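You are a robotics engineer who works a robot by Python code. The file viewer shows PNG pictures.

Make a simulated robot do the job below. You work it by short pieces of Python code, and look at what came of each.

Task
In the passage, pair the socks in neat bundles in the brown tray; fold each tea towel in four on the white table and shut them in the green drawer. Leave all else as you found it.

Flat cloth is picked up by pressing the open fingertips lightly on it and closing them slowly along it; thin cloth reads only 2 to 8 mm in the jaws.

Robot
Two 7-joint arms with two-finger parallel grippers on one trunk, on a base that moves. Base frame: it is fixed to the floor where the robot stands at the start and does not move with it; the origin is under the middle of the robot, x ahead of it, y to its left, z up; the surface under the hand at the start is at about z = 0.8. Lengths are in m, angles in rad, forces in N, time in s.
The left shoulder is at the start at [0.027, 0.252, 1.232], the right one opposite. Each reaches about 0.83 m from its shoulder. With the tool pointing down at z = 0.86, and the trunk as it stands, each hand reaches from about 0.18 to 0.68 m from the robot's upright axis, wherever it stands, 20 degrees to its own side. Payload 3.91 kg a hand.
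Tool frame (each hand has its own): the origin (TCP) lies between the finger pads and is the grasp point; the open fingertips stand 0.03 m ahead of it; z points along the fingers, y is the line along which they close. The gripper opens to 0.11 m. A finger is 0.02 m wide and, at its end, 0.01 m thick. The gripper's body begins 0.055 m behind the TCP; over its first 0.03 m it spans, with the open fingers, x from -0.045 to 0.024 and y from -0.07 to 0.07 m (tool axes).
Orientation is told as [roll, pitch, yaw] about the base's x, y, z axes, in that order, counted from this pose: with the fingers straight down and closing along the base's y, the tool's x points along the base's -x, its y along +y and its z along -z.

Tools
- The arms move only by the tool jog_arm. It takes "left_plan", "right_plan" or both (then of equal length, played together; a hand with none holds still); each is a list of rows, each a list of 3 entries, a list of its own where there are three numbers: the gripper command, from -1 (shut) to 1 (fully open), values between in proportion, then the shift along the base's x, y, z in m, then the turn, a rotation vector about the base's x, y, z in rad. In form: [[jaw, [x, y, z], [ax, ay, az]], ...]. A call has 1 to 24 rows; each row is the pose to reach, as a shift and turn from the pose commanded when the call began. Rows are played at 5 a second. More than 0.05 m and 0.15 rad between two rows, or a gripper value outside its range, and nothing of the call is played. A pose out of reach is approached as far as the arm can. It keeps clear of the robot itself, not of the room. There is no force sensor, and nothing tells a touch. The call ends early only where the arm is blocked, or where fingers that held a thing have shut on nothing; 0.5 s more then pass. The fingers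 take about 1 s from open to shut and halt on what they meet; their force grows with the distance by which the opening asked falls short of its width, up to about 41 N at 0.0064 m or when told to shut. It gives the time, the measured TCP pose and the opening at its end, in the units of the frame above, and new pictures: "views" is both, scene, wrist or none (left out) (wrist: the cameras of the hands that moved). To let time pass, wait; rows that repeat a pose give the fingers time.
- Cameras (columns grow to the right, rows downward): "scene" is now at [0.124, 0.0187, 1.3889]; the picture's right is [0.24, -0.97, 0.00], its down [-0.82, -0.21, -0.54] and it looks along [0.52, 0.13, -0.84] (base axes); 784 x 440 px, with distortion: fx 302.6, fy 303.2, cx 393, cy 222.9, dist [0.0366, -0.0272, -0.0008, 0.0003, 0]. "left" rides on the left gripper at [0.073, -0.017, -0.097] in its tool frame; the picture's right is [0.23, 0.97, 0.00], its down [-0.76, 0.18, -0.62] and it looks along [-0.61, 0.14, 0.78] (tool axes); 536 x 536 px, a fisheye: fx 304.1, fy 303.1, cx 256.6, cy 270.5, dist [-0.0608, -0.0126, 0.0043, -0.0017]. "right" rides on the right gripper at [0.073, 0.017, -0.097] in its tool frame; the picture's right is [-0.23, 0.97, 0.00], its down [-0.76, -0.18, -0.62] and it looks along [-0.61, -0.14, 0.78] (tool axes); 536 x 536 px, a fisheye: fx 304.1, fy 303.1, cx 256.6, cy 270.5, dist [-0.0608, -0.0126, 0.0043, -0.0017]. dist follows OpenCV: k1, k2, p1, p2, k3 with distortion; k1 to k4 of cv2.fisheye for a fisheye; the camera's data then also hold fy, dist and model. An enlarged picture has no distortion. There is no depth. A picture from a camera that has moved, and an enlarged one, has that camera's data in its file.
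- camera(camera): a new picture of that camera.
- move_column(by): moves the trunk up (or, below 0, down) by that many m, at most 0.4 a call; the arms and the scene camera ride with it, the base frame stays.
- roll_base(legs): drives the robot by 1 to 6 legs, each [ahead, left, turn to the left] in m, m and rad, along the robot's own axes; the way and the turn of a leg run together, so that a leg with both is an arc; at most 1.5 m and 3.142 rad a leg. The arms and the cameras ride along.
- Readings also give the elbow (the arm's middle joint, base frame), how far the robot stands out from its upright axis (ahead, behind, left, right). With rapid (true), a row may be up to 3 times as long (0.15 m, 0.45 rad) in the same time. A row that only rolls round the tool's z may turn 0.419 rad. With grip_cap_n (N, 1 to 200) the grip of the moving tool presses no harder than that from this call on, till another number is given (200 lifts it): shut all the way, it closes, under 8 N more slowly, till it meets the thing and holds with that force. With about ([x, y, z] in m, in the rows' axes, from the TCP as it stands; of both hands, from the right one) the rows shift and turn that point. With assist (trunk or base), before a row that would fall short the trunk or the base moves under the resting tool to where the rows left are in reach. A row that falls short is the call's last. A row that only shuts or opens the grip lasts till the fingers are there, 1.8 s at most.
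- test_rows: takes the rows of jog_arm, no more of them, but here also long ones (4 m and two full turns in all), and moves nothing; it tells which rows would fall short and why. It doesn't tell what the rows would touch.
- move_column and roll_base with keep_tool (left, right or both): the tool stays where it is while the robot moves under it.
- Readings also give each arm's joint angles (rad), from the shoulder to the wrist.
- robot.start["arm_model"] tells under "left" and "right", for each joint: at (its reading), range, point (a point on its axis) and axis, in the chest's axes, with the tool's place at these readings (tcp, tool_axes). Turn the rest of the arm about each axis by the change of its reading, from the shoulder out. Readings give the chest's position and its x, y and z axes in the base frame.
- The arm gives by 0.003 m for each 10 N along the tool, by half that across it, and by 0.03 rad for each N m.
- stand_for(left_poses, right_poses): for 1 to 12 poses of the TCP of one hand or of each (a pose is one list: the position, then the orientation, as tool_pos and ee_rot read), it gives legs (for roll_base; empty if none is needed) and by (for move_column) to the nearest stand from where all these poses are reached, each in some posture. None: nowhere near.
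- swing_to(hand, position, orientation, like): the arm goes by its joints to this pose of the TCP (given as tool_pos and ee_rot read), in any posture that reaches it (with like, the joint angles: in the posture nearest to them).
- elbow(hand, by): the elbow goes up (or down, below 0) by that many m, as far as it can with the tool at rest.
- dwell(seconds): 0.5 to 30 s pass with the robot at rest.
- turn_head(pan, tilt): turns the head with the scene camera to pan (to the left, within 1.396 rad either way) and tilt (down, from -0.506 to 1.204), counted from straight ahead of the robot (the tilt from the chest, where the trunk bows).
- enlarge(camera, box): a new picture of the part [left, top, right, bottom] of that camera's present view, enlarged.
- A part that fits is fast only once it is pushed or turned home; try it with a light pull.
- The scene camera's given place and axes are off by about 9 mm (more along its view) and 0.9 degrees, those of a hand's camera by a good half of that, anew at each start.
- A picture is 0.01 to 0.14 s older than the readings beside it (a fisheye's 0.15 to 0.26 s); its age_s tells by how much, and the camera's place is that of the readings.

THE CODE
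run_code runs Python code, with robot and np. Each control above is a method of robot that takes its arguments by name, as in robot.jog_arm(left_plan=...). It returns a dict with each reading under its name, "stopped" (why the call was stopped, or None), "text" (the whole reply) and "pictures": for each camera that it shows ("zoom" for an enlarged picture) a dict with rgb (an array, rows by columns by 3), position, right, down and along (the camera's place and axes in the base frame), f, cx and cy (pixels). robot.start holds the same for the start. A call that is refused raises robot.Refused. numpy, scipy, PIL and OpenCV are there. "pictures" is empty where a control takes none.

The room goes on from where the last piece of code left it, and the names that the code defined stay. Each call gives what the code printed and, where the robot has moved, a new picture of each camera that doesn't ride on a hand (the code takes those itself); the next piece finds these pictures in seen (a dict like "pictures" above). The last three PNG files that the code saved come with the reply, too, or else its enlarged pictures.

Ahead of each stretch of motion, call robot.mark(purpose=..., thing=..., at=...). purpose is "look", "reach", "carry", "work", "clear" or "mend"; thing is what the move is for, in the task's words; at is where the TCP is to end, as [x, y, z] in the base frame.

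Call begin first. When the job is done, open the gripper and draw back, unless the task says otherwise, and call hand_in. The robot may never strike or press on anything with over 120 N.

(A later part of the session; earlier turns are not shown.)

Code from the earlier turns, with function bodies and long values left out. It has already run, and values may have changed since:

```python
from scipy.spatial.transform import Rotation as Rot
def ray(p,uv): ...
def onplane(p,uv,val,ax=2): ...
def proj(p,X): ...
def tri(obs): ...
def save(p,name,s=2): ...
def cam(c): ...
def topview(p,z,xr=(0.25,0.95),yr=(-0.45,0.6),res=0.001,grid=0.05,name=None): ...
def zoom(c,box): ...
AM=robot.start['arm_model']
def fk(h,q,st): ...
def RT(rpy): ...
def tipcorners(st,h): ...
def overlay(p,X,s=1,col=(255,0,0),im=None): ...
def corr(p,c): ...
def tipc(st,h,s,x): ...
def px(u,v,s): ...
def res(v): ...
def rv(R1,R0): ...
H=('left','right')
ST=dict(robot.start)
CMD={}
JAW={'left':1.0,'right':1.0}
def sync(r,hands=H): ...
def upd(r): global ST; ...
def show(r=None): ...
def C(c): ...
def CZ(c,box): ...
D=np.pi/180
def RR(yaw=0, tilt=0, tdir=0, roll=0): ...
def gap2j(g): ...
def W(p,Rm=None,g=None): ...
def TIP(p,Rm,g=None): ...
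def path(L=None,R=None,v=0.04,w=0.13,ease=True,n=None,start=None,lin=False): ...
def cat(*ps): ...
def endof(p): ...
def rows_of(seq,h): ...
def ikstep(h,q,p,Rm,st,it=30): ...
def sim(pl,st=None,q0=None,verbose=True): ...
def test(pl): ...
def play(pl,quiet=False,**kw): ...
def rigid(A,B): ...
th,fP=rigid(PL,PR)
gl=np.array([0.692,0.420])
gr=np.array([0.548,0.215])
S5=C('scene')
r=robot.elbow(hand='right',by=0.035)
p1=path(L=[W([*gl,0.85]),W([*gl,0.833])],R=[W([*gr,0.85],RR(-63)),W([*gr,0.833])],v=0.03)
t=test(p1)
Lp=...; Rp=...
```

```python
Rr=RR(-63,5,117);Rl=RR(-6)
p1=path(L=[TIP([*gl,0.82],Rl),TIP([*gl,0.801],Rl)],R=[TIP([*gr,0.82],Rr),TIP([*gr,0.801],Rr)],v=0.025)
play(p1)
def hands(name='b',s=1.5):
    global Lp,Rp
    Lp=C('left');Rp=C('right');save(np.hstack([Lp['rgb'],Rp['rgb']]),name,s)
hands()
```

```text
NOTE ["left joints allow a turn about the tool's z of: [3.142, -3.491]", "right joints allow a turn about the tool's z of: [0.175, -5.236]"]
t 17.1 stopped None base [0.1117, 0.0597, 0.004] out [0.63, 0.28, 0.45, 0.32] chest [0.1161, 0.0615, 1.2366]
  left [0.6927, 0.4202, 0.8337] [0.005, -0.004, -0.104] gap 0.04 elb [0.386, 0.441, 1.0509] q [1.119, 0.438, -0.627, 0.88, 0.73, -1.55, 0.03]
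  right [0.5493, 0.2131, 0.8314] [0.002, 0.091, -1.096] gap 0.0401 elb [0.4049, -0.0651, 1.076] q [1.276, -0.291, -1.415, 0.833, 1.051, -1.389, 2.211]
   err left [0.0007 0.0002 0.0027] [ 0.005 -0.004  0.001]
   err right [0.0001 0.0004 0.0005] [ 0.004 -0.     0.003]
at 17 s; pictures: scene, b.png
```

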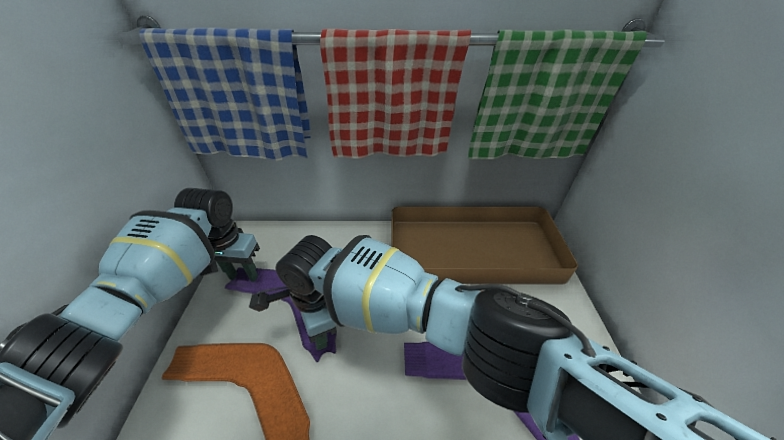

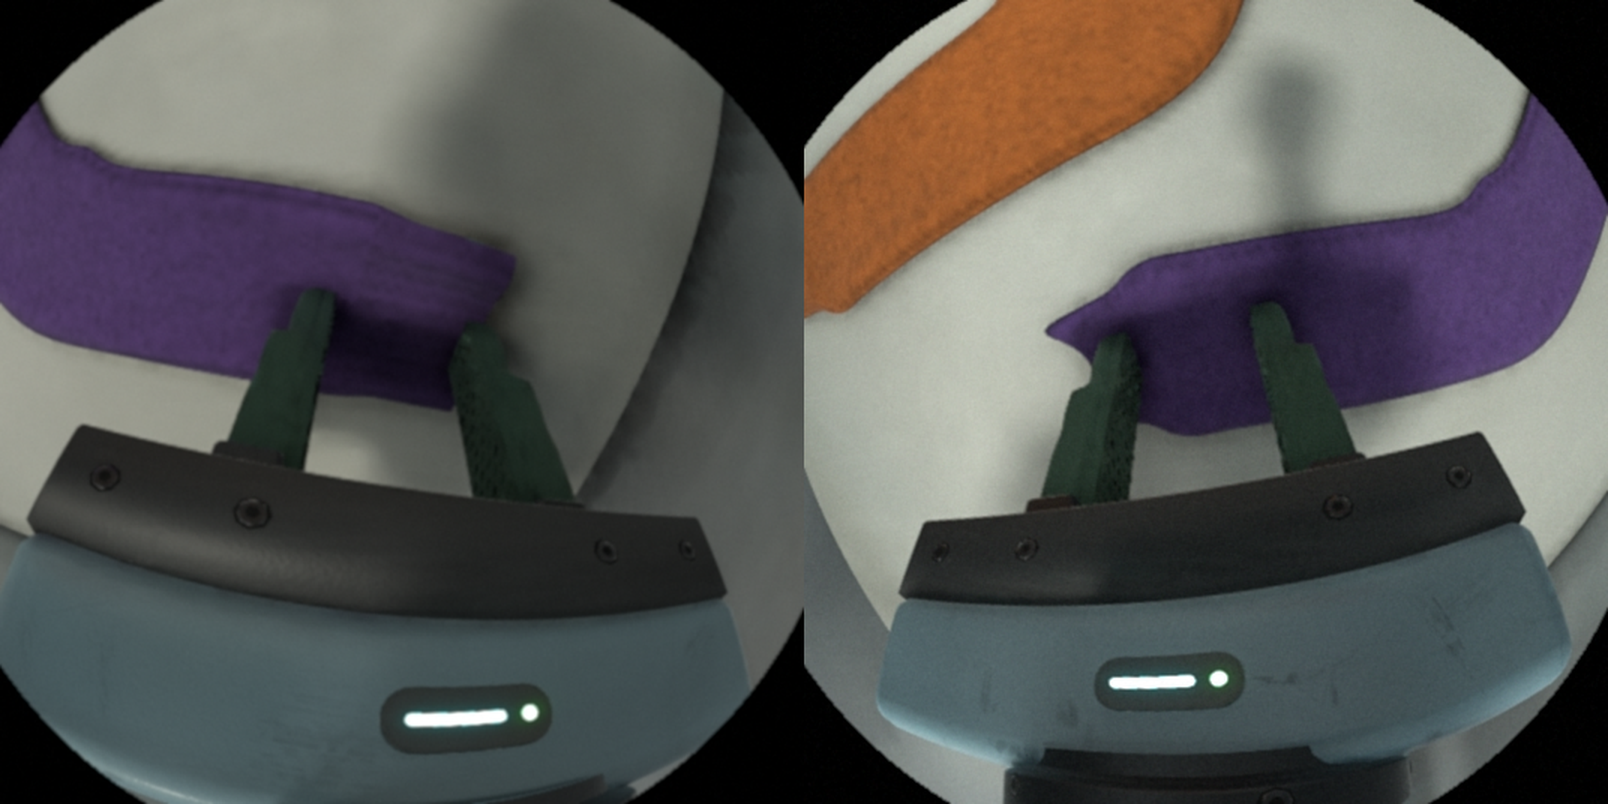

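```python
def closing(hs,n=6,dz={},shift={},hold=2):
    pl={}
    for h in hs:
        p,Rm=CMD[h];j0=JAW[h];seq=[]
        for i in range(1,n+1):
            seq.append((p+np.array([0,0,dz.get(h,0)])+np.array(shift.get(h,[0,0,0]))*i/n,Rm,j0+(-1-j0)*i/n))
        if dz.get(h,0)!=0 or any(dz.values()): seq=[(p+np.array([0,0,dz.get(h,0)]),Rm,j0)]+seq
        pl[h]=seq+[seq[-1]]*max(hold-1,0)
    return pl
play(closing(H,dz={'right':-0.0015,'left':0.0005}))
hands()
```

```text
NOTE ["left joints allow a turn about the tool's z of: [3.142, -3.491]", "right joints allow a turn about the tool's z of: [0.0, -5.236]"]
t 20.2 stopped None base [0.1117, 0.0596, 0.004] out [0.63, 0.28, 0.45, 0.32] chest [0.116, 0.0614, 1.2365]
  left [0.6927, 0.4197, 0.8338] [-0.005, -0.004, -0.107] gap 0.0031 elb [0.386, 0.441, 1.0509] q [1.119, 0.44, -0.621, 0.878, 0.737, -1.55, 0.024]
  right [0.5497, 0.2135, 0.8312] [0.005, 0.087, -1.1] gap 0.0031 elb [0.4049, -0.0641, 1.075] q [1.276, -0.295, -1.415, 0.831, 1.045, -1.389, 2.217]
   err left [ 0.0007 -0.0003  0.0023] [-0.005 -0.003 -0.002]
   err right [0.0005 0.0008 0.0018] [ 0.002 -0.005 -0.001]
at 20 s; pictures: scene, b.png
```

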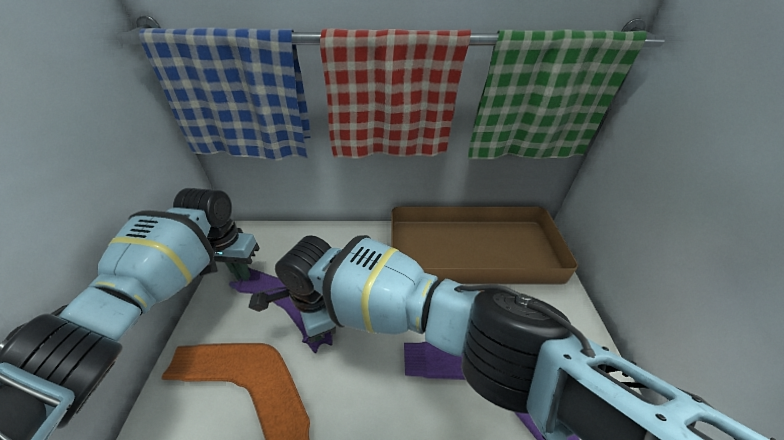

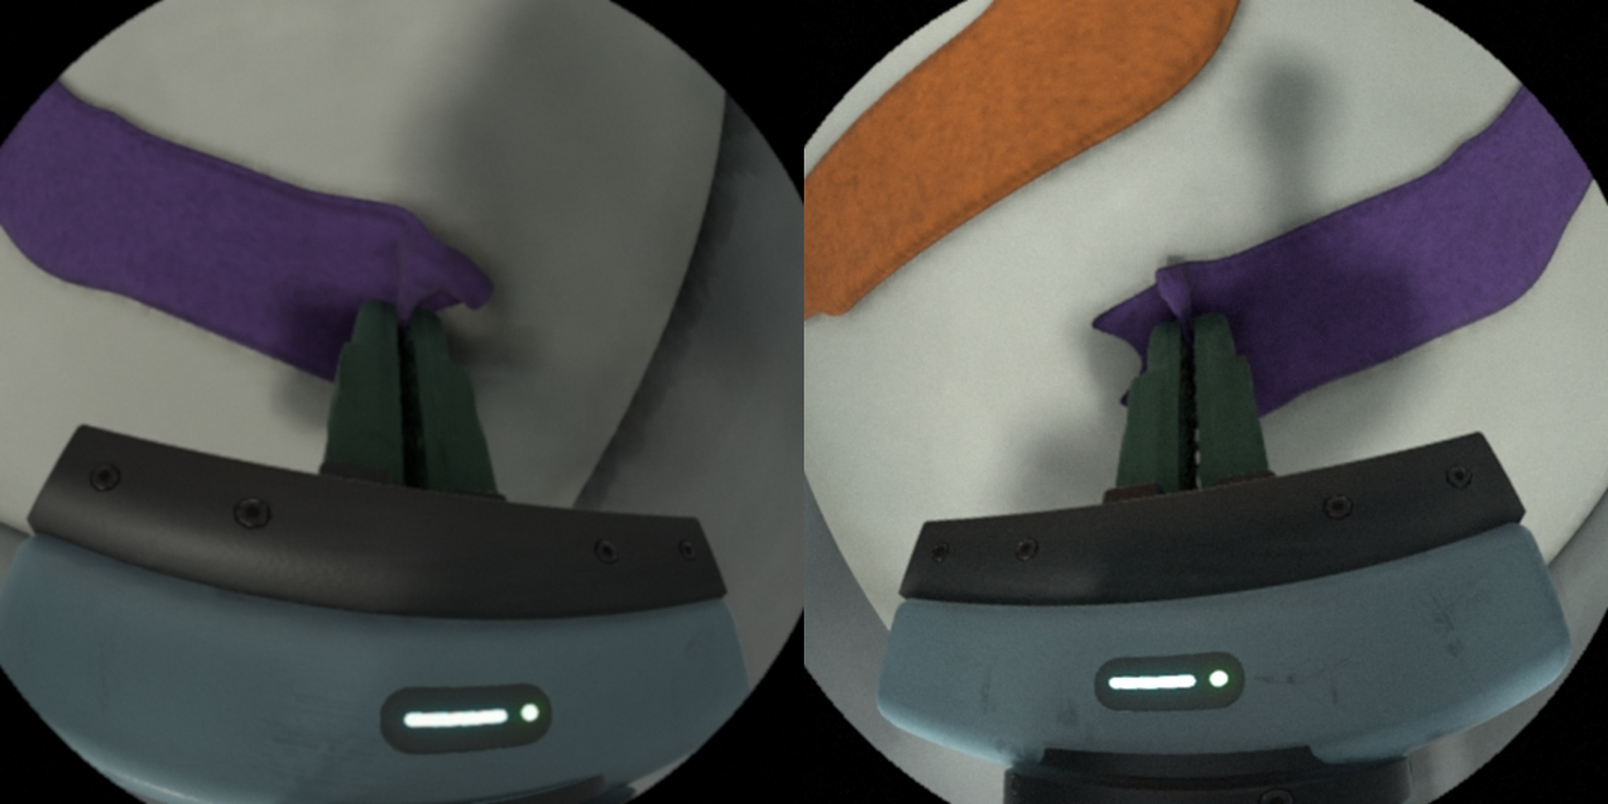

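```python
gl_in=gl+0.018*np.array([-0.1,-0.995]);gr_in=gr+0.018*np.array([0.89,0.45])
dl,dr=fP([gl_in,gr_in]);print(dl,dr)
robot.mark(purpose='carry',thing='left purple sock onto its mate',at=[*dl,0.84])
ml=gl_in*0.45+dl*0.55+[0.04,0];mr=gr_in*0.45+dr*0.55+[0.04,0]
p1=path(L=[TIP([*(gl_in+[-0.005,-0.005]),0.86],RR(-6)),TIP([*(gl_in+[-0.02,-0.08]),0.90],RR(-4)),TIP([*ml,0.90],RR(-2))],
        R=[TIP([*(gr_in+[-0.005,-0.005]),0.86],RR(-63,5,117)),TIP([*(gr_in+[-0.02,-0.08]),0.90],RR(-61,2,117)),TIP([*mr,0.90],RR(-59))],v=0.035)
sim(p1);t=test(p1)
if 'every row' in t['text']: play(p1);hands()
```

```text
[ 0.5053 -0.0044] [ 0.3975 -0.1949]
 sim left n 10 elbow y range 0.354 0.451 zmin 1.025 end [0.393 0.354 1.025] maxerr 0.0 q [ 1.08  0.18 -0.7   1.42  0.66 -1.96  0.67]
 sim right n 10 elbow y range -0.299 -0.064 zmin 1.084 end [ 0.418 -0.299  1.088] maxerr 0.0 q [ 1.32  0.42 -1.33  1.85  1.14 -1.71  2.38]
 test: every row is in reach
  NOTE ["left joints allow a turn about the tool's z of: [3.84, -2.269]", "right joints allow a turn about the tool's z of: [0.698, -5.411]"]
t 22.7 stopped None base [0.1117, 0.0597, 0.004] out [0.57, 0.28, 0.4, 0.43] chest [0.1164, 0.0621, 1.237]
  left [0.6287, 0.1794, 0.9298] [0.0, 0.004, -0.037] gap 0.0031 elb [0.408, 0.3841, 1.0529] q [1.182, 0.278, -0.908, 1.419, 0.873, -1.854, 0.787]
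  right [0.5131, -0.0063, 0.9297] [0.002, 0.005, -1.031] gap 0.0031 elb [0.4202, -0.3009, 1.0928] q [1.337, 0.429, -1.346, 1.854, 1.157, -1.693, 2.384]
   err left [ 0.0002  0.0009 -0.0002] [ 0.     0.004 -0.002]
   err right [ 0.0007  0.0005 -0.0003] [ 0.005  0.001 -0.001]
at 23 s; pictures: scene, b.png
```

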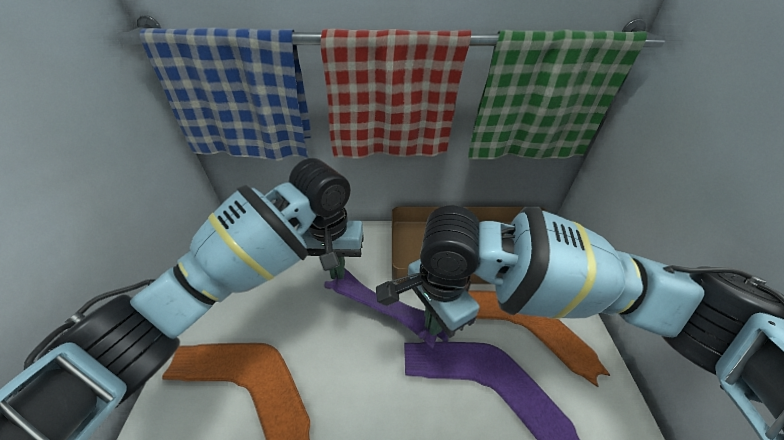

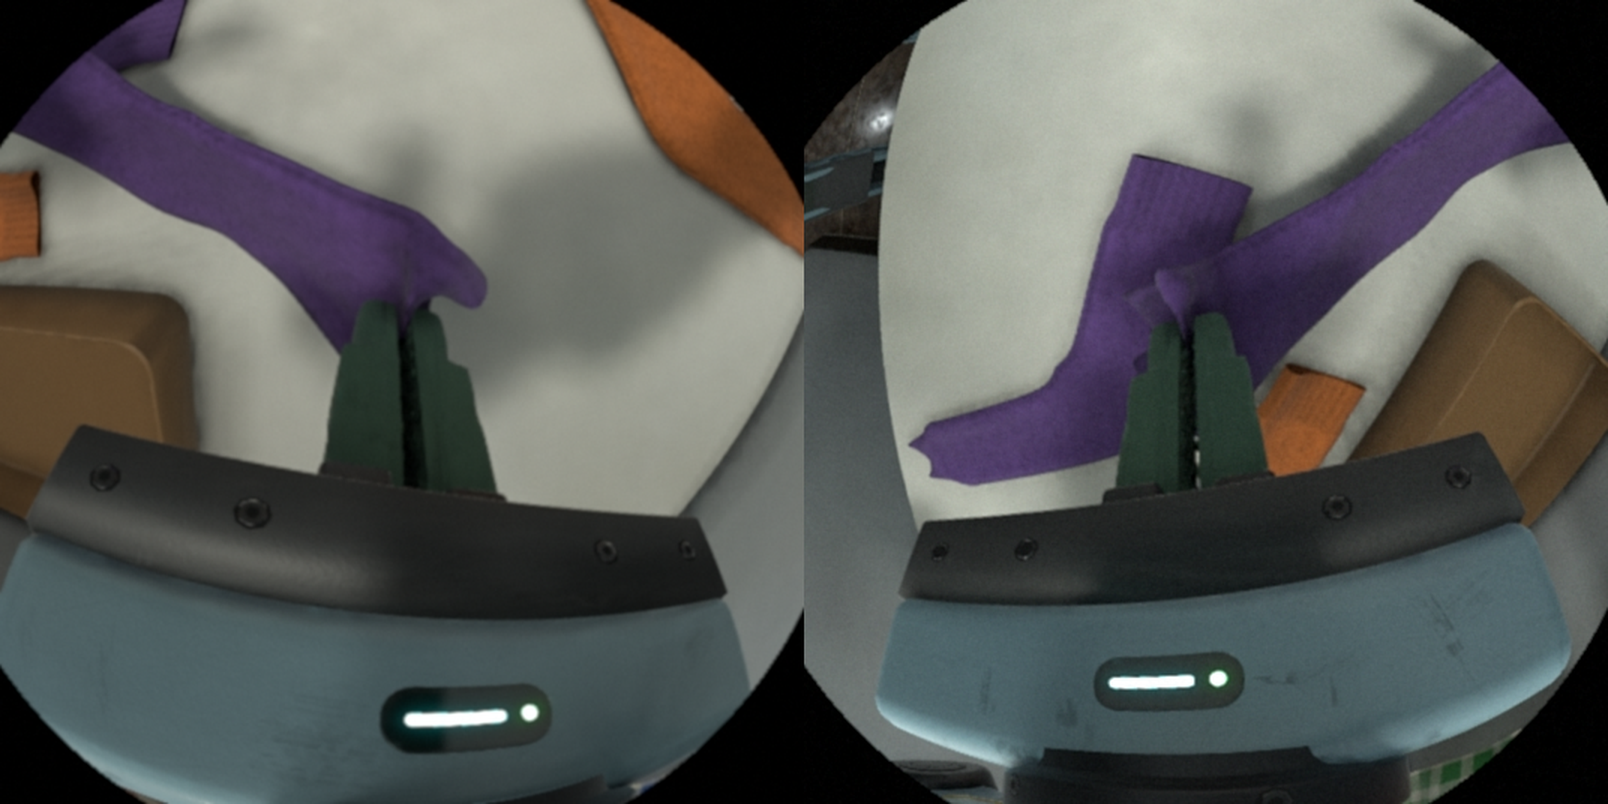

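```python
def ikstep(h,q,p,Rm,st,it=40,mg=0.152):
    lo,hi=np.array(AM[h]['range']).T;lo=lo+mg;hi=hi-mg;q0=np.array(q,float);q=np.clip(q0,lo,hi)
    for _ in range(it):
        t,Rt,pts,axs=fk(h,q,st);e=np.concatenate([p-t,rv(Rm,Rt)*0.3])
        if np.linalg.norm(e)<2e-4:break
        J=np.vstack([np.cross(axs,t-pts).T,axs.T*0.3]);free=np.ones(7,bool)
        for k in range(3):
            Jf=J*free;dq=Jf.T@np.linalg.solve(Jf@Jf.T+2e-5*np.eye(6),e)
            bad=free&(((q<=lo+1e-9)&(dq<0))|((q>=hi-1e-9)&(dq>0)))
            if not bad.any():break
            free&=~bad
        q=np.clip(q+dq*min(1,0.15/max(np.abs(dq).max(),1e-9)),lo,hi)
    if np.linalg.norm(e)>1e-3 and mg>0.03: return ikstep(h,q0,p,Rm,st,it,0.02)
    return q,np.linalg.norm(e)
def fakest(x,y,th=0,dz=0):
    st=dict(ST);b=np.array(ST['robot x, y, heading']);M=Rot.from_euler('z',th-b[2]).as_matrix()
    st['chest position']=M@(np.array(ST['chest position'])-[b[0],b[1],0])+[x,y,dz]
    st['chest axes']=(M@np.array(ST['chest axes']).T).T;st['robot x, y, heading']=[x,y,th]
    return st
def simelbow(h,q,by,st,mg=0.02):
    lo,hi=np.array(AM[h]['range']).T;q=np.array(q,float);p,Rm,pts,axs=fk(h,q,st);z0=pts[3,2]
    for _ in range(200):
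        t,Rt,pts,axs=fk(h,q,st);J=np.vstack([np.cross(axs,t-pts).T,axs.T]);nv=np.linalg.svd(J)[2][-1]
        dz=fk(h,q+0.01*nv,st)[2][3,2]-pts[3,2]
        if abs(dz)<5e-5:break
        nv*=np.sign(dz*by);q2,e=ikstep(h,q+0.03*nv,p,Rm,st,mg=-0.5)
        if ((q2<lo+mg)&(q2<q)).any() or ((q2>hi-mg)&(q2>q)).any():break
        q=q2
        if abs(fk(h,q,st)[2][3,2]-z0)>=abs(by):break
    return q
q_r=simelbow('right',ST['right_joint angles'],-0.1,ST,0.15);print(q_r,fk('right',q_r,ST)[2][3])
for bx,by in[(0.11,0.06),(0.03,0.11),(0.0,0.10),(0.06,0.13),(-0.03,0.09)]:
    st2=fakest(bx,by);d=np.array([bx-0.1117,by-0.0597,0]);start={h:(CMD[h][0]+d,CMD[h][1],-1) for h in H}
    p2=path(L=[TIP([*(dl+[0.03,-0.01]),0.875],RR(0)),TIP([*dl,0.81])],R=[TIP([*(dr+[0.03,-0.01]),0.875],RR(-57)),TIP([*dr,0.81])],start=start)
    print(bx,by);sim(p2,st2,{'left':ST['left_joint angles'],'right':q_r})
```

```text
[ 1.1635  0.3744 -1.138   1.8541  1.0162 -1.8535  2.298 ] [ 0.3991 -0.2849  1.048 ]
Traceback (most recent call last):
  File "code21", line 35, in <module>
    p2=path(L=[TIP([*(dl+[0.03,-0.01]),0.875],RR(0)),TIP([*dl,0.81])],R=[TIP([*(dr+[0.03,-0.01]),0.875],RR(-57)),TIP([*dr,0.81])],start=start)
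                                                     ~~~^^^^^^^^^^^^
TypeError: TIP() missing 1 required positional argument: 'Rm'
at 23 s; pictures: none, as the robot has not moved
```

```python
for bx,by in[(0.11,0.06),(0.03,0.11),(0.0,0.10),(0.06,0.13),(-0.03,0.09)]:
    st2=fakest(bx,by);d=np.array([bx-0.1117,by-0.0597,0]);start={h:(CMD[h][0]+d,CMD[h][1],-1) for h in H}
    p2=path(L=[TIP([*(dl+[0.03,-0.01]),0.875],RR(0)),TIP([*dl,0.81],RR(0))],R=[TIP([*(dr+[0.03,-0.01]),0.875],RR(-57)),TIP([*dr,0.81],RR(-57))],start=start)
    print(bx,by);sim(p2,st2,{'left':ST['left_joint angles'],'right':q_r})
```

```text
0.11 0.06
 sim left n 10 elbow y range 0.254 0.367 zmin 1.001 end [0.372 0.273 1.001] maxerr 0.0 q [ 1.01 -0.04 -1.17  1.39  0.69 -1.74  1.18]
 sim right n 10 elbow y range -0.467 -0.312 zmin 1.049 end [ 0.244 -0.46   1.069] maxerr 0.0 q [ 0.77  1.02 -1.12  2.25  0.89 -1.5   2.12]
0.03 0.11
 sim left n 12 elbow y range 0.217 0.412 zmin 1.054 end [0.321 0.239 1.075] maxerr 0.0001 q [ 1.25 -0.3  -1.24  0.76  0.85 -1.49  1.  ]
 sim right n 12 elbow y range -0.412 -0.26 zmin 1.051 end [ 0.181 -0.409  1.081] maxerr 0.0001 q [ 0.86  1.02 -1.05  1.98  1.03 -1.46  1.86]
0.0 0.1
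 sim left n 12 elbow y range 0.203 0.402 zmin 1.056 end [0.303 0.212 1.116] maxerr 0.0084 q [ 1.42 -0.35 -1.59  0.53  1.27 -1.32  0.92]
 sim right n 12 elbow y range -0.404 -0.268 zmin 1.052 end [ 0.173 -0.402  1.072] maxerr 0.0001 q [ 0.92  0.94 -1.05  1.88  1.03 -1.49  1.82]
0.06 0.13
 sim left n 13 elbow y range 0.235 0.433 zmin 1.054 end [0.34  0.255 1.062] maxerr 0.0002 q [ 1.2  -0.32 -1.23  0.85  0.79 -1.54  1.07]
 sim right n 13 elbow y range -0.413 -0.24 zmin 1.051 end [ 0.186 -0.409  1.099] maxerr 0.0001 q [ 0.8   1.13 -1.04  2.06  1.03 -1.4   1.87]
-0.03 0.09
 sim left n 12 elbow y range 0.193 0.39 zmin 1.058 end [0.27  0.193 1.12 ] maxerr 0.0213 q [ 1.42 -0.38 -1.5   0.38  1.23 -1.3   0.79]
 sim right n 12 elbow y range -0.395 -0.276 zmin 1.053 end [ 0.164 -0.394  1.066] maxerr 0.0002 q [ 0.98  0.86 -1.06  1.77  1.04 -1.51  1.79]
at 23 s; pictures: none, as the robot has not moved
```

```python
for bx,by in[(0.11,0.06),(0.05,0.10),(0.03,0.08),(0.08,0.11)]:
  for tl in (15,25):
    st2=fakest(bx,by);d=np.array([bx-0.1117,by-0.0597,0]);start={h:(CMD[h][0]+d,CMD[h][1],-1) for h in H}
    sh=np.array([-0.01,-0.04])+d[:2]
    p1=path(L=[TIP([*(ml+sh),0.89],RR(-2))],R=[TIP([*(mr+sh),0.89],RR(-58,tl,30))],start=start)
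    print('==',bx,by,tl);q=sim(p1,st2,verbose=False);e0=fk('right',q['right'],st2)[2][3]
    q['right']=simelbow('right',q['right'],-0.2,st2,0.1);print(e0,fk('right',q['right'],st2)[2][3])
    p2=path(L=[TIP([*(dl+[0.03,-0.01]),0.875],RR(0)),TIP([*dl,0.81],RR(0))],R=[TIP([*(dr+[0.03,-0.01]),0.875],RR(-57,tl*0.6,20)),TIP([*dr,0.81],RR(-57))],start=endof(p1))
    sim(p2,st2,q)
```

```text
== 0.11 0.06 15
[ 0.3725 -0.373   1.0862] [ 0.2919 -0.2958  0.9573]
 sim left n 9 elbow y range 0.252 0.34 zmin 0.997 end [0.367 0.27  0.997] maxerr 0.0 q [ 0.99 -0.05 -1.14  1.39  0.66 -1.75  1.16]
 sim right n 9 elbow y range -0.447 -0.336 zmin 0.976 end [ 0.195 -0.427  1.005] maxerr 0.0 q [ 0.4   0.85 -0.66  2.25  0.76 -1.72  1.92]
== 0.11 0.06 25
[ 0.351  -0.3937  1.0803] [ 0.1881 -0.1742  0.9028]
 sim left n 9 elbow y range 0.252 0.34 zmin 0.997 end [0.367 0.27  0.997] maxerr 0.0 q [ 0.99 -0.05 -1.14  1.39  0.66 -1.75  1.16]
 sim right n 9 elbow y range -0.393 -0.27 zmin 0.917 end [ 0.167 -0.39   0.967] maxerr 0.0002 q [ 0.27  0.69 -0.46  2.25  0.65 -1.86  1.76]
== 0.05 0.1 15
[ 0.3125 -0.333   1.0862] [ 0.2319 -0.2558  0.9573]
 sim left n 10 elbow y range 0.244 0.374 zmin 1.05 end [0.356 0.261 1.08 ] maxerr 0.0001 q [ 1.31 -0.19 -1.45  0.95  1.04 -1.46  1.14]
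 sim right n 10 elbow y range -0.405 -0.293 zmin 0.974 end [ 0.156 -0.386  1.011] maxerr 0.0001 q [ 0.49  0.84 -0.58  2.05  0.84 -1.7   1.74]
== 0.05 0.1 25
[ 0.291  -0.3537  1.0803] [ 0.1281 -0.1342  0.9028]
 sim left n 10 elbow y range 0.244 0.374 zmin 1.05 end [0.355 0.261 1.077] maxerr 0.0001 q [ 1.3  -0.2  -1.43  0.95  1.02 -1.47  1.14]
 sim right n 10 elbow y range -0.345 -0.222 zmin 0.915 end [ 0.134 -0.343  0.966] maxerr 0.0001 q [ 0.36  0.65 -0.35  2.05  0.68 -1.86  1.57]
== 0.03 0.08 15
[ 0.2925 -0.353   1.0862] [ 0.2119 -0.2758  0.9573]
 sim left n 9 elbow y range 0.226 0.354 zmin 1.05 end [0.325 0.245 1.059] maxerr 0.0002 q [ 1.22 -0.19 -1.23  0.93  0.84 -1.54  1.02]
 sim right n 9 elbow y range -0.405 -0.312 zmin 0.974 end [ 0.158 -0.387  1.   ] maxerr 0.0001 q [ 0.57  0.76 -0.63  1.99  0.81 -1.73  1.74]
== 0.03 0.08 25
[ 0.271  -0.3737  1.0803] [ 0.1081 -0.1542  0.9028]
 sim left n 9 elbow y range 0.226 0.353 zmin 1.05 end [0.326 0.245 1.06 ] maxerr 0.0001 q [ 1.22 -0.19 -1.23  0.93  0.84 -1.54  1.02]
 sim right n 9 elbow y range -0.356 -0.243 zmin 0.916 end [ 0.14  -0.353  0.966] maxerr 0.0001 q [ 0.46  0.62 -0.44  1.99  0.68 -1.86  1.61]
== 0.08 0.11 15
[ 0.3425 -0.323   1.0862] [ 0.2619 -0.2458  0.9573]
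 sim left n 11 elbow y range 0.255 0.387 zmin 1.049 end [0.368 0.271 1.05 ] maxerr 0.0002 q [ 1.19 -0.2  -1.32  1.07  0.85 -1.57  1.18]
 sim right n 11 elbow y range -0.414 -0.282 zmin 0.974 end [ 0.161 -0.394  1.023] maxerr 0.0001 q [ 0.39  0.91 -0.54  2.14  0.84 -1.66  1.77]
== 0.08 0.11 25
[ 0.321  -0.3437  1.0803] [ 0.1581 -0.1242  0.9028]
 sim left n 11 elbow y range 0.255 0.387 zmin 1.048 end [0.369 0.272 1.051] maxerr 0.0002 q [ 1.19 -0.2  -1.32  1.07  0.86 -1.57  1.18]
 sim right n 11 elbow y range -0.341 -0.211 zmin 0.915 end [ 0.133 -0.34   0.966] maxerr 0.0002 q [ 0.24  0.67 -0.27  2.14  0.67 -1.86  1.56]
at 23 s; pictures: none, as the robot has not moved
```

```python
def ride(bx,by,bth):
    b=np.array(ST['robot x, y, heading']);M=Rot.from_euler('z',bth-b[2]).as_matrix()
    return {h:(M@(CMD[h][0]-[b[0],b[1],0])+[bx,by,0],M@CMD[h][1],JAW[h]) for h in H}
for bx,by,bt in[(0.03,0.11,-12),(0.0,0.12,-15),(0.0,0.13,-20),(-0.03,0.13,-20),(0.03,0.14,-15)]:
  for tl in (0,12):
    st2=fakest(bx,by,bt*D);start=ride(bx,by,bt*D)
    print('==',bx,by,bt,tl,start['left'][0],start['right'][0])
    q={h:np.array(ST[h+'_joint angles']) for h in H};e0=fk('right',q['right'],st2)[2][3]
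    q['right']=simelbow('right',q['right'],-0.2,st2,0.05);print(e0,fk('right',q['right'],st2)[2][3],fk('left',q['left'],st2)[2][3])
    p2=path(L=[TIP([*(dl+[0.03,-0.01]),0.875],RR(0)),TIP([*dl,0.81],RR(0))],R=[TIP([*(dr+[0.03,-0.01]),0.875],RR(-57,tl,20)),TIP([*dr,0.81],RR(-57,tl,20))],start=start)
    sim(p2,st2,q)
```

```text
== 0.03 0.11 -12 0 [0.5603 0.1167 0.93  ] [ 0.4075 -0.0399  0.93  ]
[ 0.2551 -0.3071  1.0929] [ 0.2259 -0.2692  1.021 ] [0.3884 0.3643 1.0533]
 sim left n 9 elbow y range 0.247 0.344 zmin 1.025 end [0.353 0.264 1.025] maxerr 0.0001 q [ 1.1  -0.03 -1.02  1.13  0.68 -1.66  1.11]
 sim right n 9 elbow y range -0.38 -0.305 zmin 1.05 end [ 0.15  -0.378  1.051] maxerr 0.0002 q [ 1.01  0.73 -1.12  1.79  0.99 -1.56  1.71]
== 0.03 0.11 -12 12 [0.5603 0.1167 0.93  ] [ 0.4075 -0.0399  0.93  ]
[ 0.2551 -0.3071  1.0929] [ 0.2259 -0.2692  1.021 ] [0.3884 0.3643 1.0533]
 sim left n 9 elbow y range 0.246 0.344 zmin 1.025 end [0.353 0.264 1.025] maxerr 0.0001 q [ 1.1  -0.03 -1.02  1.13  0.68 -1.66  1.11]
 sim right n 9 elbow y range -0.4 -0.306 zmin 1.046 end [ 0.109 -0.397  1.049] maxerr 0.0 q [ 0.9   0.84 -1.06  1.93  0.88 -1.36  1.73]
== 0.0 0.12 -15 0 [0.5299 0.0989 0.93  ] [ 0.3692 -0.0495  0.93  ]
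[ 0.2029 -0.3083  1.0929] [ 0.1758 -0.2689  1.021 ] [0.3712 0.3552 1.0533]
 sim left n 9 elbow y range 0.239 0.336 zmin 1.038 end [0.34  0.256 1.038] maxerr 0.0 q [ 1.14 -0.03 -0.98  1.01  0.7  -1.62  1.07]
 sim right n 9 elbow y range -0.349 -0.299 zmin 1.05 end [ 0.13  -0.349  1.05 ] maxerr 0.0002 q [ 1.09  0.61 -1.13  1.61  0.99 -1.56  1.6 ]
== 0.0 0.12 -15 12 [0.5299 0.0989 0.93  ] [ 0.3692 -0.0495  0.93  ]
[ 0.2029 -0.3083  1.0929] [ 0.1758 -0.2689  1.021 ] [0.3712 0.3552 1.0533]
 sim left n 9 elbow y range 0.239 0.336 zmin 1.038 end [0.34  0.256 1.038] maxerr 0.0 q [ 1.14 -0.03 -0.98  1.01  0.7  -1.62  1.07]
 sim right n 9 elbow y range -0.371 -0.299 zmin 1.042 end [ 0.09  -0.369  1.042] maxerr 0.0 q [ 0.97  0.72 -1.06  1.76  0.9  -1.37  1.62]
== 0.0 0.13 -20 0 [0.526  0.0628 0.93  ] [ 0.353 -0.071  0.93 ]
[ 0.1648 -0.3143  1.0929] [ 0.1412 -0.2727  1.021 ] [0.3903 0.332  1.0533]
 sim left n 8 elbow y range 0.249 0.315 zmin 1.028 end [0.356 0.266 1.028] maxerr 0.0 q [ 1.11  0.06 -0.95  1.11  0.7  -1.65  1.13]
 sim right n 8 elbow y range -0.326 -0.298 zmin 1.049 end [ 0.119 -0.326  1.049] maxerr 0.0001 q [ 1.13  0.51 -1.15  1.5   0.98 -1.56  1.51]
== 0.0 0.13 -20 12 [0.526  0.0628 0.93  ] [ 0.353 -0.071  0.93 ]
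[ 0.1648 -0.3143  1.0929] [ 0.1412 -0.2727  1.021 ] [0.3903 0.332  1.0533]
 sim left n 8 elbow y range 0.249 0.315 zmin 1.028 end [0.356 0.266 1.028] maxerr 0.0 q [ 1.11  0.06 -0.95  1.11  0.7  -1.65  1.13]
 sim right n 8 elbow y range -0.347 -0.299 zmin 1.037 end [ 0.077 -0.345  1.037] maxerr 0.0001 q [ 1.02  0.62 -1.08  1.66  0.91 -1.38  1.53]
== -0.03 0.13 -20 0 [0.496  0.0628 0.93  ] [ 0.323 -0.071  0.93 ]
[ 0.1348 -0.3143  1.0929] [ 0.1112 -0.2727  1.021 ] [0.3603 0.332  1.0533]
 sim left n 9 elbow y range 0.234 0.315 zmin 1.045 end [0.334 0.252 1.045] maxerr 0.0 q [ 1.17  0.03 -0.94  0.95  0.71 -1.6   1.05]
 sim right n 9 elbow y range -0.309 -0.295 zmin 1.05 end [ 0.112 -0.309  1.055] maxerr 0.0001 q [ 1.18  0.43 -1.16  1.36  0.99 -1.54  1.46]
== -0.03 0.13 -20 12 [0.496  0.0628 0.93  ] [ 0.323 -0.071  0.93 ]
[ 0.1348 -0.3143  1.0929] [ 0.1112 -0.2727  1.021 ] [0.3603 0.332  1.0533]
 sim left n 9 elbow y range 0.234 0.315 zmin 1.045 end [0.334 0.252 1.045] maxerr 0.0 q [ 1.17  0.03 -0.94  0.95  0.71 -1.6   1.05]
 sim right n 9 elbow y range -0.333 -0.295 zmin 1.04 end [ 0.071 -0.332  1.04 ] maxerr 0.0002 q [ 1.07  0.55 -1.09  1.54  0.92 -1.37  1.48]
== 0.03 0.14 -15 0 [0.5599 0.1189 0.93  ] [ 0.3992 -0.0295  0.93  ]
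[ 0.2329 -0.2883  1.0929] [ 0.2058 -0.2489  1.021 ] [0.4012 0.3752 1.0533]
 sim left n 9 elbow y range 0.251 0.354 zmin 1.03 end [0.361 0.268 1.03 ] maxerr 0.0001 q [ 1.11 -0.06 -1.01  1.07  0.68 -1.65  1.14]
 sim right n 9 elbow y range -0.352 -0.284 zmin 1.05 end [ 0.132 -0.351  1.053] maxerr 0.0 q [ 1.04  0.72 -1.12  1.72  1.   -1.55  1.61]
== 0.03 0.14 -15 12 [0.5599 0.1189 0.93  ] [ 0.3992 -0.0295  0.93  ]
[ 0.2329 -0.2883  1.0929] [ 0.2058 -0.2489  1.021 ] [0.4012 0.3752 1.0533]
 sim left n 9 elbow y range 0.251 0.354 zmin 1.03 end [0.361 0.268 1.03 ] maxerr 0.0001 q [ 1.11 -0.06 -1.01  1.07  0.68 -1.65  1.14]
 sim right n 9 elbow y range -0.371 -0.285 zmin 1.046 end [ 0.09  -0.368  1.05 ] maxerr 0.0 q [ 0.92  0.82 -1.05  1.85  0.92 -1.34  1.62]
at 23 s; pictures: none, as the robot has not moved
```

```python
def tipof(c): return c[0]+0.03*c[1][:,2]
for bx,by in [(0.05,0.10),(0.04,0.11)]:
 for tl in (12,20):
    st2=fakest(bx,by,0.0);start=ride(bx,by,0.0)
    wr=start['right'][0]-0.19*start['right'][1][:,2];Rr=RR(-58,24,-15);tr=wr+0.22*Rr[:,2];tr[2]=0.895
    tl_=tr+[*(dl-dr),0]
    p1=path(L=[TIP(tl_,RR(0,8,-15))],R=[TIP(tr,Rr)],start=start);print('==',bx,by,tl,tr,tl_)
    q=sim(p1,st2)
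    q['right']=simelbow('right',q['right'],-0.2,st2,0.05);print(fk('right',q['right'],st2)[2][3],q['right'])
    p2=path(L=[TIP([*(dl+[0.03,-0.01]),0.875],RR(0)),TIP([*dl,0.81],RR(0))],R=[TIP([*(dr+[0.03,-0.01]),0.875],RR(-57,24,0)),TIP([*dr,0.81],RR(-57,tl,0))],start=endof(p1))
    sim(p2,st2,q)
```

```text
== 0.05 0.1 12 [0.5369 0.0087 0.895 ] [0.6447 0.1993 0.895 ]
 sim left n 5 elbow y range 0.387 0.419 zmin 1.056 end [0.367 0.387 1.075] maxerr 0.0002 q [ 1.27  0.17 -0.92  1.13  0.78 -1.63  0.69]
 sim right n 5 elbow y range -0.264 -0.262 zmin 1.096 end [ 0.362 -0.264  1.106] maxerr 0.0 q [ 1.39  0.44 -1.48  1.83  0.76 -1.6   2.37]
[ 0.2144 -0.0858  0.9356] [ 0.604  -0.155  -0.4277  1.8262 -0.2703 -1.881   1.3423]
 sim left n 12 elbow y range 0.244 0.37 zmin 1.076 end [0.36  0.262 1.086] maxerr 0.0002 q [ 1.34 -0.19 -1.5   0.95  1.09 -1.43  1.16]
 sim right n 12 elbow y range -0.103 -0.066 zmin 0.902 end [ 0.085 -0.099  0.902] maxerr 0.0002 q [ 0.19 -0.18  0.27  2.18 -0.1  -1.88  0.66]
== 0.05 0.1 20 [0.5369 0.0087 0.895 ] [0.6447 0.1993 0.895 ]
 sim left n 5 elbow y range 0.387 0.419 zmin 1.056 end [0.367 0.387 1.075] maxerr 0.0002 q [ 1.27  0.17 -0.92  1.13  0.78 -1.63  0.69]
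 sim right n 5 elbow y range -0.264 -0.262 zmin 1.096 end [ 0.362 -0.264  1.106] maxerr 0.0 q [ 1.39  0.44 -1.48  1.83  0.76 -1.6   2.37]
[ 0.2144 -0.0858  0.9356] [ 0.604  -0.155  -0.4277  1.8262 -0.2703 -1.881   1.3423]
 sim left n 11 elbow y range 0.244 0.369 zmin 1.076 end [0.358 0.262 1.083] maxerr 0.0001 q [ 1.33 -0.19 -1.48  0.95  1.07 -1.44  1.15]
 sim right n 11 elbow y range -0.098 -0.066 zmin 0.903 end [ 0.057 -0.085  0.905] maxerr 0.0003 q [ 0.1  -0.22  0.3   2.25 -0.05 -1.71  0.62]
== 0.04 0.11 12 [0.5269 0.0187 0.895 ] [0.6347 0.2093 0.895 ]
 sim left n 5 elbow y range 0.397 0.429 zmin 1.056 end [0.357 0.397 1.075] maxerr 0.0002 q [ 1.27  0.17 -0.92  1.13  0.78 -1.63  0.69]
 sim right n 5 elbow y range -0.254 -0.252 zmin 1.096 end [ 0.352 -0.254  1.106] maxerr 0.0 q [ 1.39  0.44 -1.48  1.83  0.76 -1.6   2.37]
[ 0.2044 -0.0758  0.9356] [ 0.604  -0.155  -0.4277  1.8262 -0.2703 -1.881   1.3423]
 sim left n 12 elbow y range 0.231 0.379 zmin 1.077 end [0.35  0.253 1.101] maxerr 0.0003 q [ 1.39 -0.25 -1.57  0.84  1.19 -1.37  1.12]
 sim right n 12 elbow y range -0.086 -0.057 zmin 0.904 end [ 0.091 -0.082  0.904] maxerr 0.0005 q [ 0.24 -0.2   0.32  2.15 -0.12 -1.88  0.6 ]
== 0.04 0.11 20 [0.5269 0.0187 0.895 ] [0.6347 0.2093 0.895 ]
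 sim left n 5 elbow y range 0.397 0.429 zmin 1.056 end [0.357 0.397 1.075] maxerr 0.0002 q [ 1.27  0.17 -0.92  1.13  0.78 -1.63  0.69]
 sim right n 5 elbow y range -0.254 -0.252 zmin 1.096 end [ 0.352 -0.254  1.106] maxerr 0.0 q [ 1.39  0.44 -1.48  1.83  0.76 -1.6   2.37]
[ 0.2044 -0.0758  0.9356] [ 0.604  -0.155  -0.4277  1.8262 -0.2703 -1.881   1.3423]
 sim left n 12 elbow y range 0.231 0.379 zmin 1.077 end [0.35  0.253 1.101] maxerr 0.0003 q [ 1.39 -0.25 -1.57  0.84  1.19 -1.37  1.12]
 sim right n 12 elbow y range -0.085 -0.057 zmin 0.905 end [ 0.063 -0.07   0.905] maxerr 0.0001 q [ 0.15 -0.24  0.35  2.21 -0.06 -1.72  0.57]
at 23 s; pictures: none, as the robot has not moved
```

```python
def roll(x,y,th=0.0,**kw):
    b=np.array(ST['robot x, y, heading']);d=np.array([x-b[0],y-b[1]]);dth=th-b[2]
    # legs are arcs: body-frame velocity constant while turning
    c,s=np.cos(b[2]),np.sin(b[2]);d=np.array([c*d[0]+s*d[1],-s*d[0]+c*d[1]])
    if abs(dth)>1e-3:
        A=np.array([[np.sin(dth),np.cos(dth)-1],[1-np.cos(dth),np.sin(dth)]])/dth;d=np.linalg.solve(A,d)
    r=robot.roll_base(legs=[[float(d[0]),float(d[1]),float(dth)]],**kw);upd(r);sync(r);notes(r);show();return r
def notes(r):
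    extra=[l for l in r['text'].split('\n') if not any(l.startswith(x) for x in('time_s','left_','right_','trunk travel','robot x','stands out','chest','head pan','left joints allow','right joints allow'))]
    if extra: print('  NOTE',extra)
    return extra
def elb(h,by):
    r=robot.elbow(hand=h,by=by);upd(r);notes(r);print('  elbow',h,r[h+'_elbow'],r[h+'_joint angles'],'out',r['stands out'])
def play(pl,quiet=False,**kw):
    n=len(next(iter(pl.values())));k=int(np.ceil(n/24));cuts=np.round(np.linspace(0,n,k+1)).astype(int)
    for a,b in zip(cuts[:-1],cuts[1:]):
        r=robot.jog_arm(**{h+'_plan':rows_of(s[a:b],h) for h,s in pl.items()},**kw);upd(r)
        for h,s in pl.items(): CMD[h]=(s[b-1][0].copy(),s[b-1][1].copy());JAW[h]=float(s[b-1][2])
        extra=notes(r)
        if r['stopped'] or any('short' in l for l in extra):
            sync(r,pl.keys());show();raise RuntimeError('stopped')
    if not quiet:
        show()
        for h in pl: print('   err',h,(np.array(ST[h+'_tool_pos'])-CMD[h][0]).round(4),rv(RT(ST[h+'_ee_rot']),CMD[h][1]).round(3))
    return True
roll(0.05,0.10,0.0)
wr=CMD['right'][0]-0.19*CMD['right'][1][:,2];Rr=RR(-58,22,-15);tr=wr+0.22*Rr[:,2]+[-0.01,-0.02,0];tr[2]=0.895
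p1=path(L=[TIP(tr+[*(dl-dr),0],RR(0,6,-15))],R=[TIP(tr,Rr)])
sim(p1);play(p1)
elb('right',-0.15)
p2=path(L=[TIP([*(dl+[0.03,-0.015]),0.88],RR(0))],R=[TIP([*(dr+[0.03,-0.015]),0.88],RR(-57,22,0))],v=0.035)
sim(p2);test(p2)
```

```text
t 24.6 stopped None base [0.0465, 0.104, -0.006] out [0.57, 0.28, 0.4, 0.43] chest [0.0547, 0.1014, 1.2371]
  left [0.5677, 0.2162, 0.9296] [0.0, 0.004, -0.04] gap 0.0031 elb [0.3471, 0.4221, 1.053] q [1.182, 0.276, -0.906, 1.415, 0.871, -1.854, 0.785]
  right [0.451, 0.0319, 0.9299] [0.001, 0.006, -1.037] gap 0.0031 elb [0.357, -0.2611, 1.093] q [1.339, 0.428, -1.346, 1.852, 1.157, -1.693, 2.386]
 sim left n 4 elbow y range 0.376 0.414 zmin 1.056 end [0.367 0.376 1.073] maxerr 0.0 q [ 1.27  0.14 -0.93  1.14  0.78 -1.68  0.74]
 sim right n 4 elbow y range -0.285 -0.266 zmin 1.096 end [ 0.353 -0.285  1.105] maxerr 0.0 q [ 1.38  0.5  -1.46  1.9   0.79 -1.61  2.37]
t 25.8 stopped None base [0.0463, 0.1041, -0.006] out [0.62, 0.28, 0.35, 0.45] chest [0.054, 0.102, 1.2371]
  left [0.6259, 0.1813, 0.9256] [-0.024, -0.103, 0.002] gap 0.0031 elb [0.3661, 0.3759, 1.073] q [1.265, 0.136, -0.923, 1.141, 0.777, -1.679, 0.733]
  right [0.5103, -0.007, 0.9231] [0.27, -0.281, -1.045] gap 0.0031 elb [0.3511, -0.2841, 1.1022] q [1.368, 0.503, -1.45, 1.895, 0.78, -1.616, 2.358]
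   err left [0.0001 0.0004 0.0008] [ 0.003 -0.002  0.001]
   err right [0.0001 0.0006 0.0003] [-0.002 -0.003  0.005]
  elbow right [0.257, -0.19, 0.9548] [0.761, 0.178, -0.695, 1.895, 0.157, -1.95, 1.721] out [0.62, 0.28, 0.35, 0.36]
 sim left n 8 elbow y range 0.232 0.366 zmin 1.069 end [0.357 0.232 1.104] maxerr 0.0 q [ 1.36 -0.29 -1.2   0.84  0.91 -1.62  1.03]
 sim right n 8 elbow y range -0.44 -0.26 zmin 1.0 end [ 0.139 -0.44   1.079] maxerr 0.0 q [ 0.5   1.11 -0.62  2.31  0.71 -1.41  1.93]
 test: every row is in reach
at 28 s; pictures: scene
```

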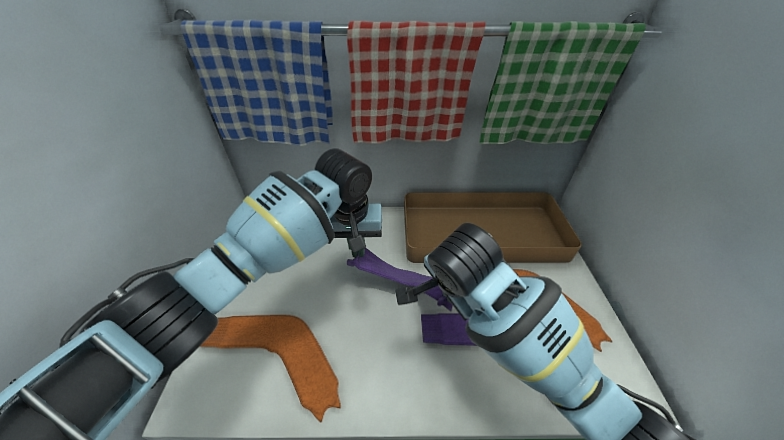

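```python
for tl,td in((30,0),(35,0),(30,30),(36,30),(36,15)):
    t0=tipof(CMD['right']);Ra=RR(-58,29,-5)
    wr=CMD['right'][0]-0.19*CMD['right'][1][:,2];ta=wr+0.22*Ra[:,2]+[-0.02,-0.02,-0.02]
    p2=path(L=[TIP(ta+[*(dl-dr),0],RR(0,4,-15)),TIP([*(dl+[0.03,-0.015]),0.875],RR(0)),TIP([*dl,0.81],RR(0))],R=[TIP(ta,Ra),TIP([*(dr+[0.03,-0.015]),0.875],RR(-57,tl,td)),TIP([*dr,0.81],RR(-57,15,td))],v=0.035,ease=False)
    print(tl,td,ta);sim({'right':p2['right']})
    q=np.array(ST['right_joint angles']);o=[]
    for p,Rm,j in p2['right']:
        q,e=ikstep('right',q,p,Rm,ST);o.append((round(fk('right',q,ST)[2][3][1],3),round(q[5],2),round(q[3],2)))
    print([tuple(map(float,a)) for a in o])
```

```text
30 0 [ 0.5277 -0.0185  0.8866]
 sim right n 10 elbow y range -0.387 -0.211 zmin 0.944 end [ 0.089 -0.368  0.979] maxerr 0.0 q [ 0.19  0.74 -0.34  2.21  0.53 -1.58  1.64]
[(-0.211, -1.8, 1.95), (-0.228, -1.76, 2.0), (-0.255, -1.74, 2.07), (-0.29, -1.7, 2.16), (-0.326, -1.64, 2.23), (-0.357, -1.57, 2.29), (-0.379, -1.49, 2.33), (-0.387, -1.48, 2.35), (-0.381, -1.54, 2.3), (-0.368, -1.58, 2.21)]
35 0 [ 0.5277 -0.0185  0.8866]
 sim right n 11 elbow y range -0.395 -0.21 zmin 0.943 end [ 0.092 -0.375  0.986] maxerr 0.0 q [ 0.21  0.77 -0.37  2.21  0.54 -1.56  1.67]
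[(-0.21, -1.81, 1.95), (-0.227, -1.75, 2.0), (-0.254, -1.72, 2.07), (-0.289, -1.68, 2.16), (-0.326, -1.6, 2.25), (-0.359, -1.51, 2.31), (-0.384, -1.41, 2.35), (-0.395, -1.34, 2.38), (-0.395, -1.43, 2.35), (-0.388, -1.49, 2.29), (-0.375, -1.56, 2.21)]
30 30 [ 0.5277 -0.0185  0.8866]
 sim right n 10 elbow y range -0.386 -0.211 zmin 0.943 end [ 0.08  -0.37   0.981] maxerr 0.0001 q [ 0.15  0.74 -0.23  2.17  0.69 -1.52  1.56]
[(-0.211, -1.8, 1.96), (-0.23, -1.75, 2.0), (-0.259, -1.7, 2.07), (-0.295, -1.64, 2.15), (-0.331, -1.57, 2.21), (-0.361, -1.47, 2.24), (-0.38, -1.39, 2.25), (-0.386, -1.37, 2.26), (-0.383, -1.45, 2.23), (-0.37, -1.52, 2.17)]
36 30 [ 0.5277 -0.0185  0.8866]
 sim right n 11 elbow y range -0.399 -0.211 zmin 0.942 end [ 0.085 -0.381  0.991] maxerr 0.0001 q [ 0.17  0.79 -0.28  2.17  0.72 -1.48  1.6 ]
[(-0.211, -1.8, 1.95), (-0.23, -1.73, 2.01), (-0.261, -1.67, 2.08), (-0.298, -1.59, 2.17), (-0.335, -1.49, 2.23), (-0.367, -1.36, 2.26), (-0.388, -1.24, 2.27), (-0.396, -1.15, 2.27), (-0.399, -1.27, 2.26), (-0.394, -1.38, 2.23), (-0.381, -1.48, 2.17)]
36 15 [ 0.5277 -0.0185  0.8866]
 sim right n 11 elbow y range -0.401 -0.21 zmin 0.943 end [ 0.088 -0.381  0.991] maxerr 0.0001 q [ 0.18  0.8  -0.33  2.19  0.63 -1.5   1.65]
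[(-0.21, -1.8, 1.95), (-0.23, -1.74, 2.01), (-0.259, -1.69, 2.09), (-0.296, -1.62, 2.17), (-0.334, -1.52, 2.25), (-0.368, -1.4, 2.3), (-0.391, -1.27, 2.33), (-0.4, -1.18, 2.34), (-0.401, -1.3, 2.32), (-0.395, -1.4, 2.27), (-0.381, -1.5, 2.19)]
at 28 s; pictures: none, as the robot has not moved
```

```python
tb=np.array([0.49,-0.075,0.885])
p2=path(L=[TIP(ta+[*(dl-dr),0],RR(0,4,-15)),TIP(tb+[*(dl-dr),0],RR(0))],R=[TIP(ta,Ra),TIP(tb,RR(-57,30,0))],v=0.035,ease=False)
sim(p2);play(p2)
elb('right',-0.1)
p3=path(L=[TIP([*(dl+[0.03,-0.015]),0.875],RR(0))],R=[TIP([*(dr+[0.03,-0.015]),0.875],RR(-57,28,0))],v=0.035)
sim(p3);test(p3)
```

```text
sim left n 4 elbow y range 0.32 0.362 zmin 1.078 end [0.368 0.32  1.078] maxerr 0.0 q [ 1.28 -0.03 -0.96  1.    0.78 -1.73  0.79]
 sim right n 4 elbow y range -0.273 -0.206 zmin 0.942 end [ 0.185 -0.273  0.942] maxerr 0.0 q [ 0.53  0.43 -0.59  2.17  0.21 -1.72  1.71]
t 29.2 stopped None base [0.0463, 0.1042, -0.006] out [0.6, 0.28, 0.32, 0.45] chest [0.0538, 0.1021, 1.2375]
  left [0.5971, 0.1164, 0.9152] [-0.002, -0.002, -0.002] gap 0.0031 elb [0.367, 0.321, 1.077] q [1.276, -0.028, -0.949, 1.012, 0.773, -1.731, 0.791]
  right [0.4745, -0.0745, 0.9117] [0.452, -0.281, -1.057] gap 0.0031 elb [0.184, -0.2719, 0.942] q [0.527, 0.426, -0.588, 2.175, 0.202, -1.726, 1.71]
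   err left [-0.0008  0.0008  0.0002] [-0.002 -0.002 -0.002]
   err right [-0.0005  0.0005  0.0007] [-0.004 -0.003  0.002]
  NOTE ['right hand out of reach, approached as far as the arm can: row 1']
  elbow right [0.139, -0.1631, 0.9042] [0.356, 0.065, -0.295, 2.175, -0.066, -1.759, 1.278] out [0.6, 0.28, 0.32, 0.32]
 sim left n 6 elbow y range 0.234 0.31 zmin 1.075 end [0.359 0.234 1.106] maxerr 0.0001 q [ 1.37 -0.28 -1.25  0.84  0.96 -1.59  1.04]
 sim right n 6 elbow y range -0.242 -0.172 zmin 0.903 end [ 0.061 -0.242  0.911] maxerr 0.0 q [ 0.11  0.27  0.09  2.35  0.27 -1.72  1.13]
 test: every row is in reach
at 31 s; pictures: scene
```

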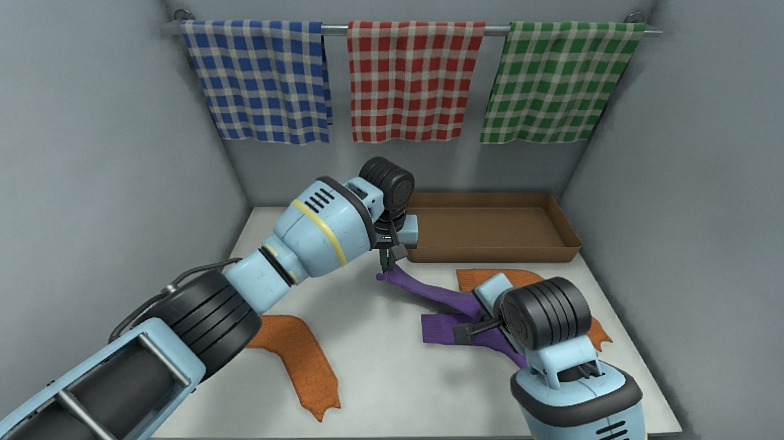

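```python
off=np.array([0.038,-0.021])
p3=path(L=[TIP([*(dl+off),0.885],RR(0))],R=[TIP([*(dr+off),0.885],RR(-57,25,0))],v=0.03)
sim(p3);play(p3);hands()
Z=CZ('scene',[350,240,610,400]);save(Z,'a',1.5)
```

```text
sim left n 7 elbow y range 0.216 0.311 zmin 1.077 end [0.351 0.216 1.106] maxerr 0.0 q [ 1.35 -0.35 -1.1   0.76  0.81 -1.63  0.97]
 sim right n 7 elbow y range -0.241 -0.17 zmin 0.903 end [ 0.089 -0.241  0.911] maxerr 0.0 q [ 0.2   0.27  0.1   2.31  0.29 -1.83  1.11]
t 33.0 stopped None base [0.0463, 0.1041, -0.006] out [0.54, 0.28, 0.32, 0.4] chest [0.0542, 0.1023, 1.2369]
  left [0.5425, -0.0251, 0.9158] [-0.002, -0.004, -0.004] gap 0.0031 elb [0.3611, 0.2251, 1.1228] q [1.429, -0.311, -1.295, 0.77, 1.03, -1.562, 1.026]
  right [0.4224, -0.2155, 0.9124] [0.376, -0.237, -1.035] gap 0.0029 elb [0.0882, -0.2379, 0.9101] q [0.197, 0.258, 0.106, 2.316, 0.286, -1.826, 1.093]
   err left [-0.0008  0.0003  0.0008] [-0.002 -0.004 -0.004]
   err right [-0.0004  0.0004  0.0002] [-0.002 -0.005  0.005]
at 33 s; pictures: scene, b.png, a.png
```

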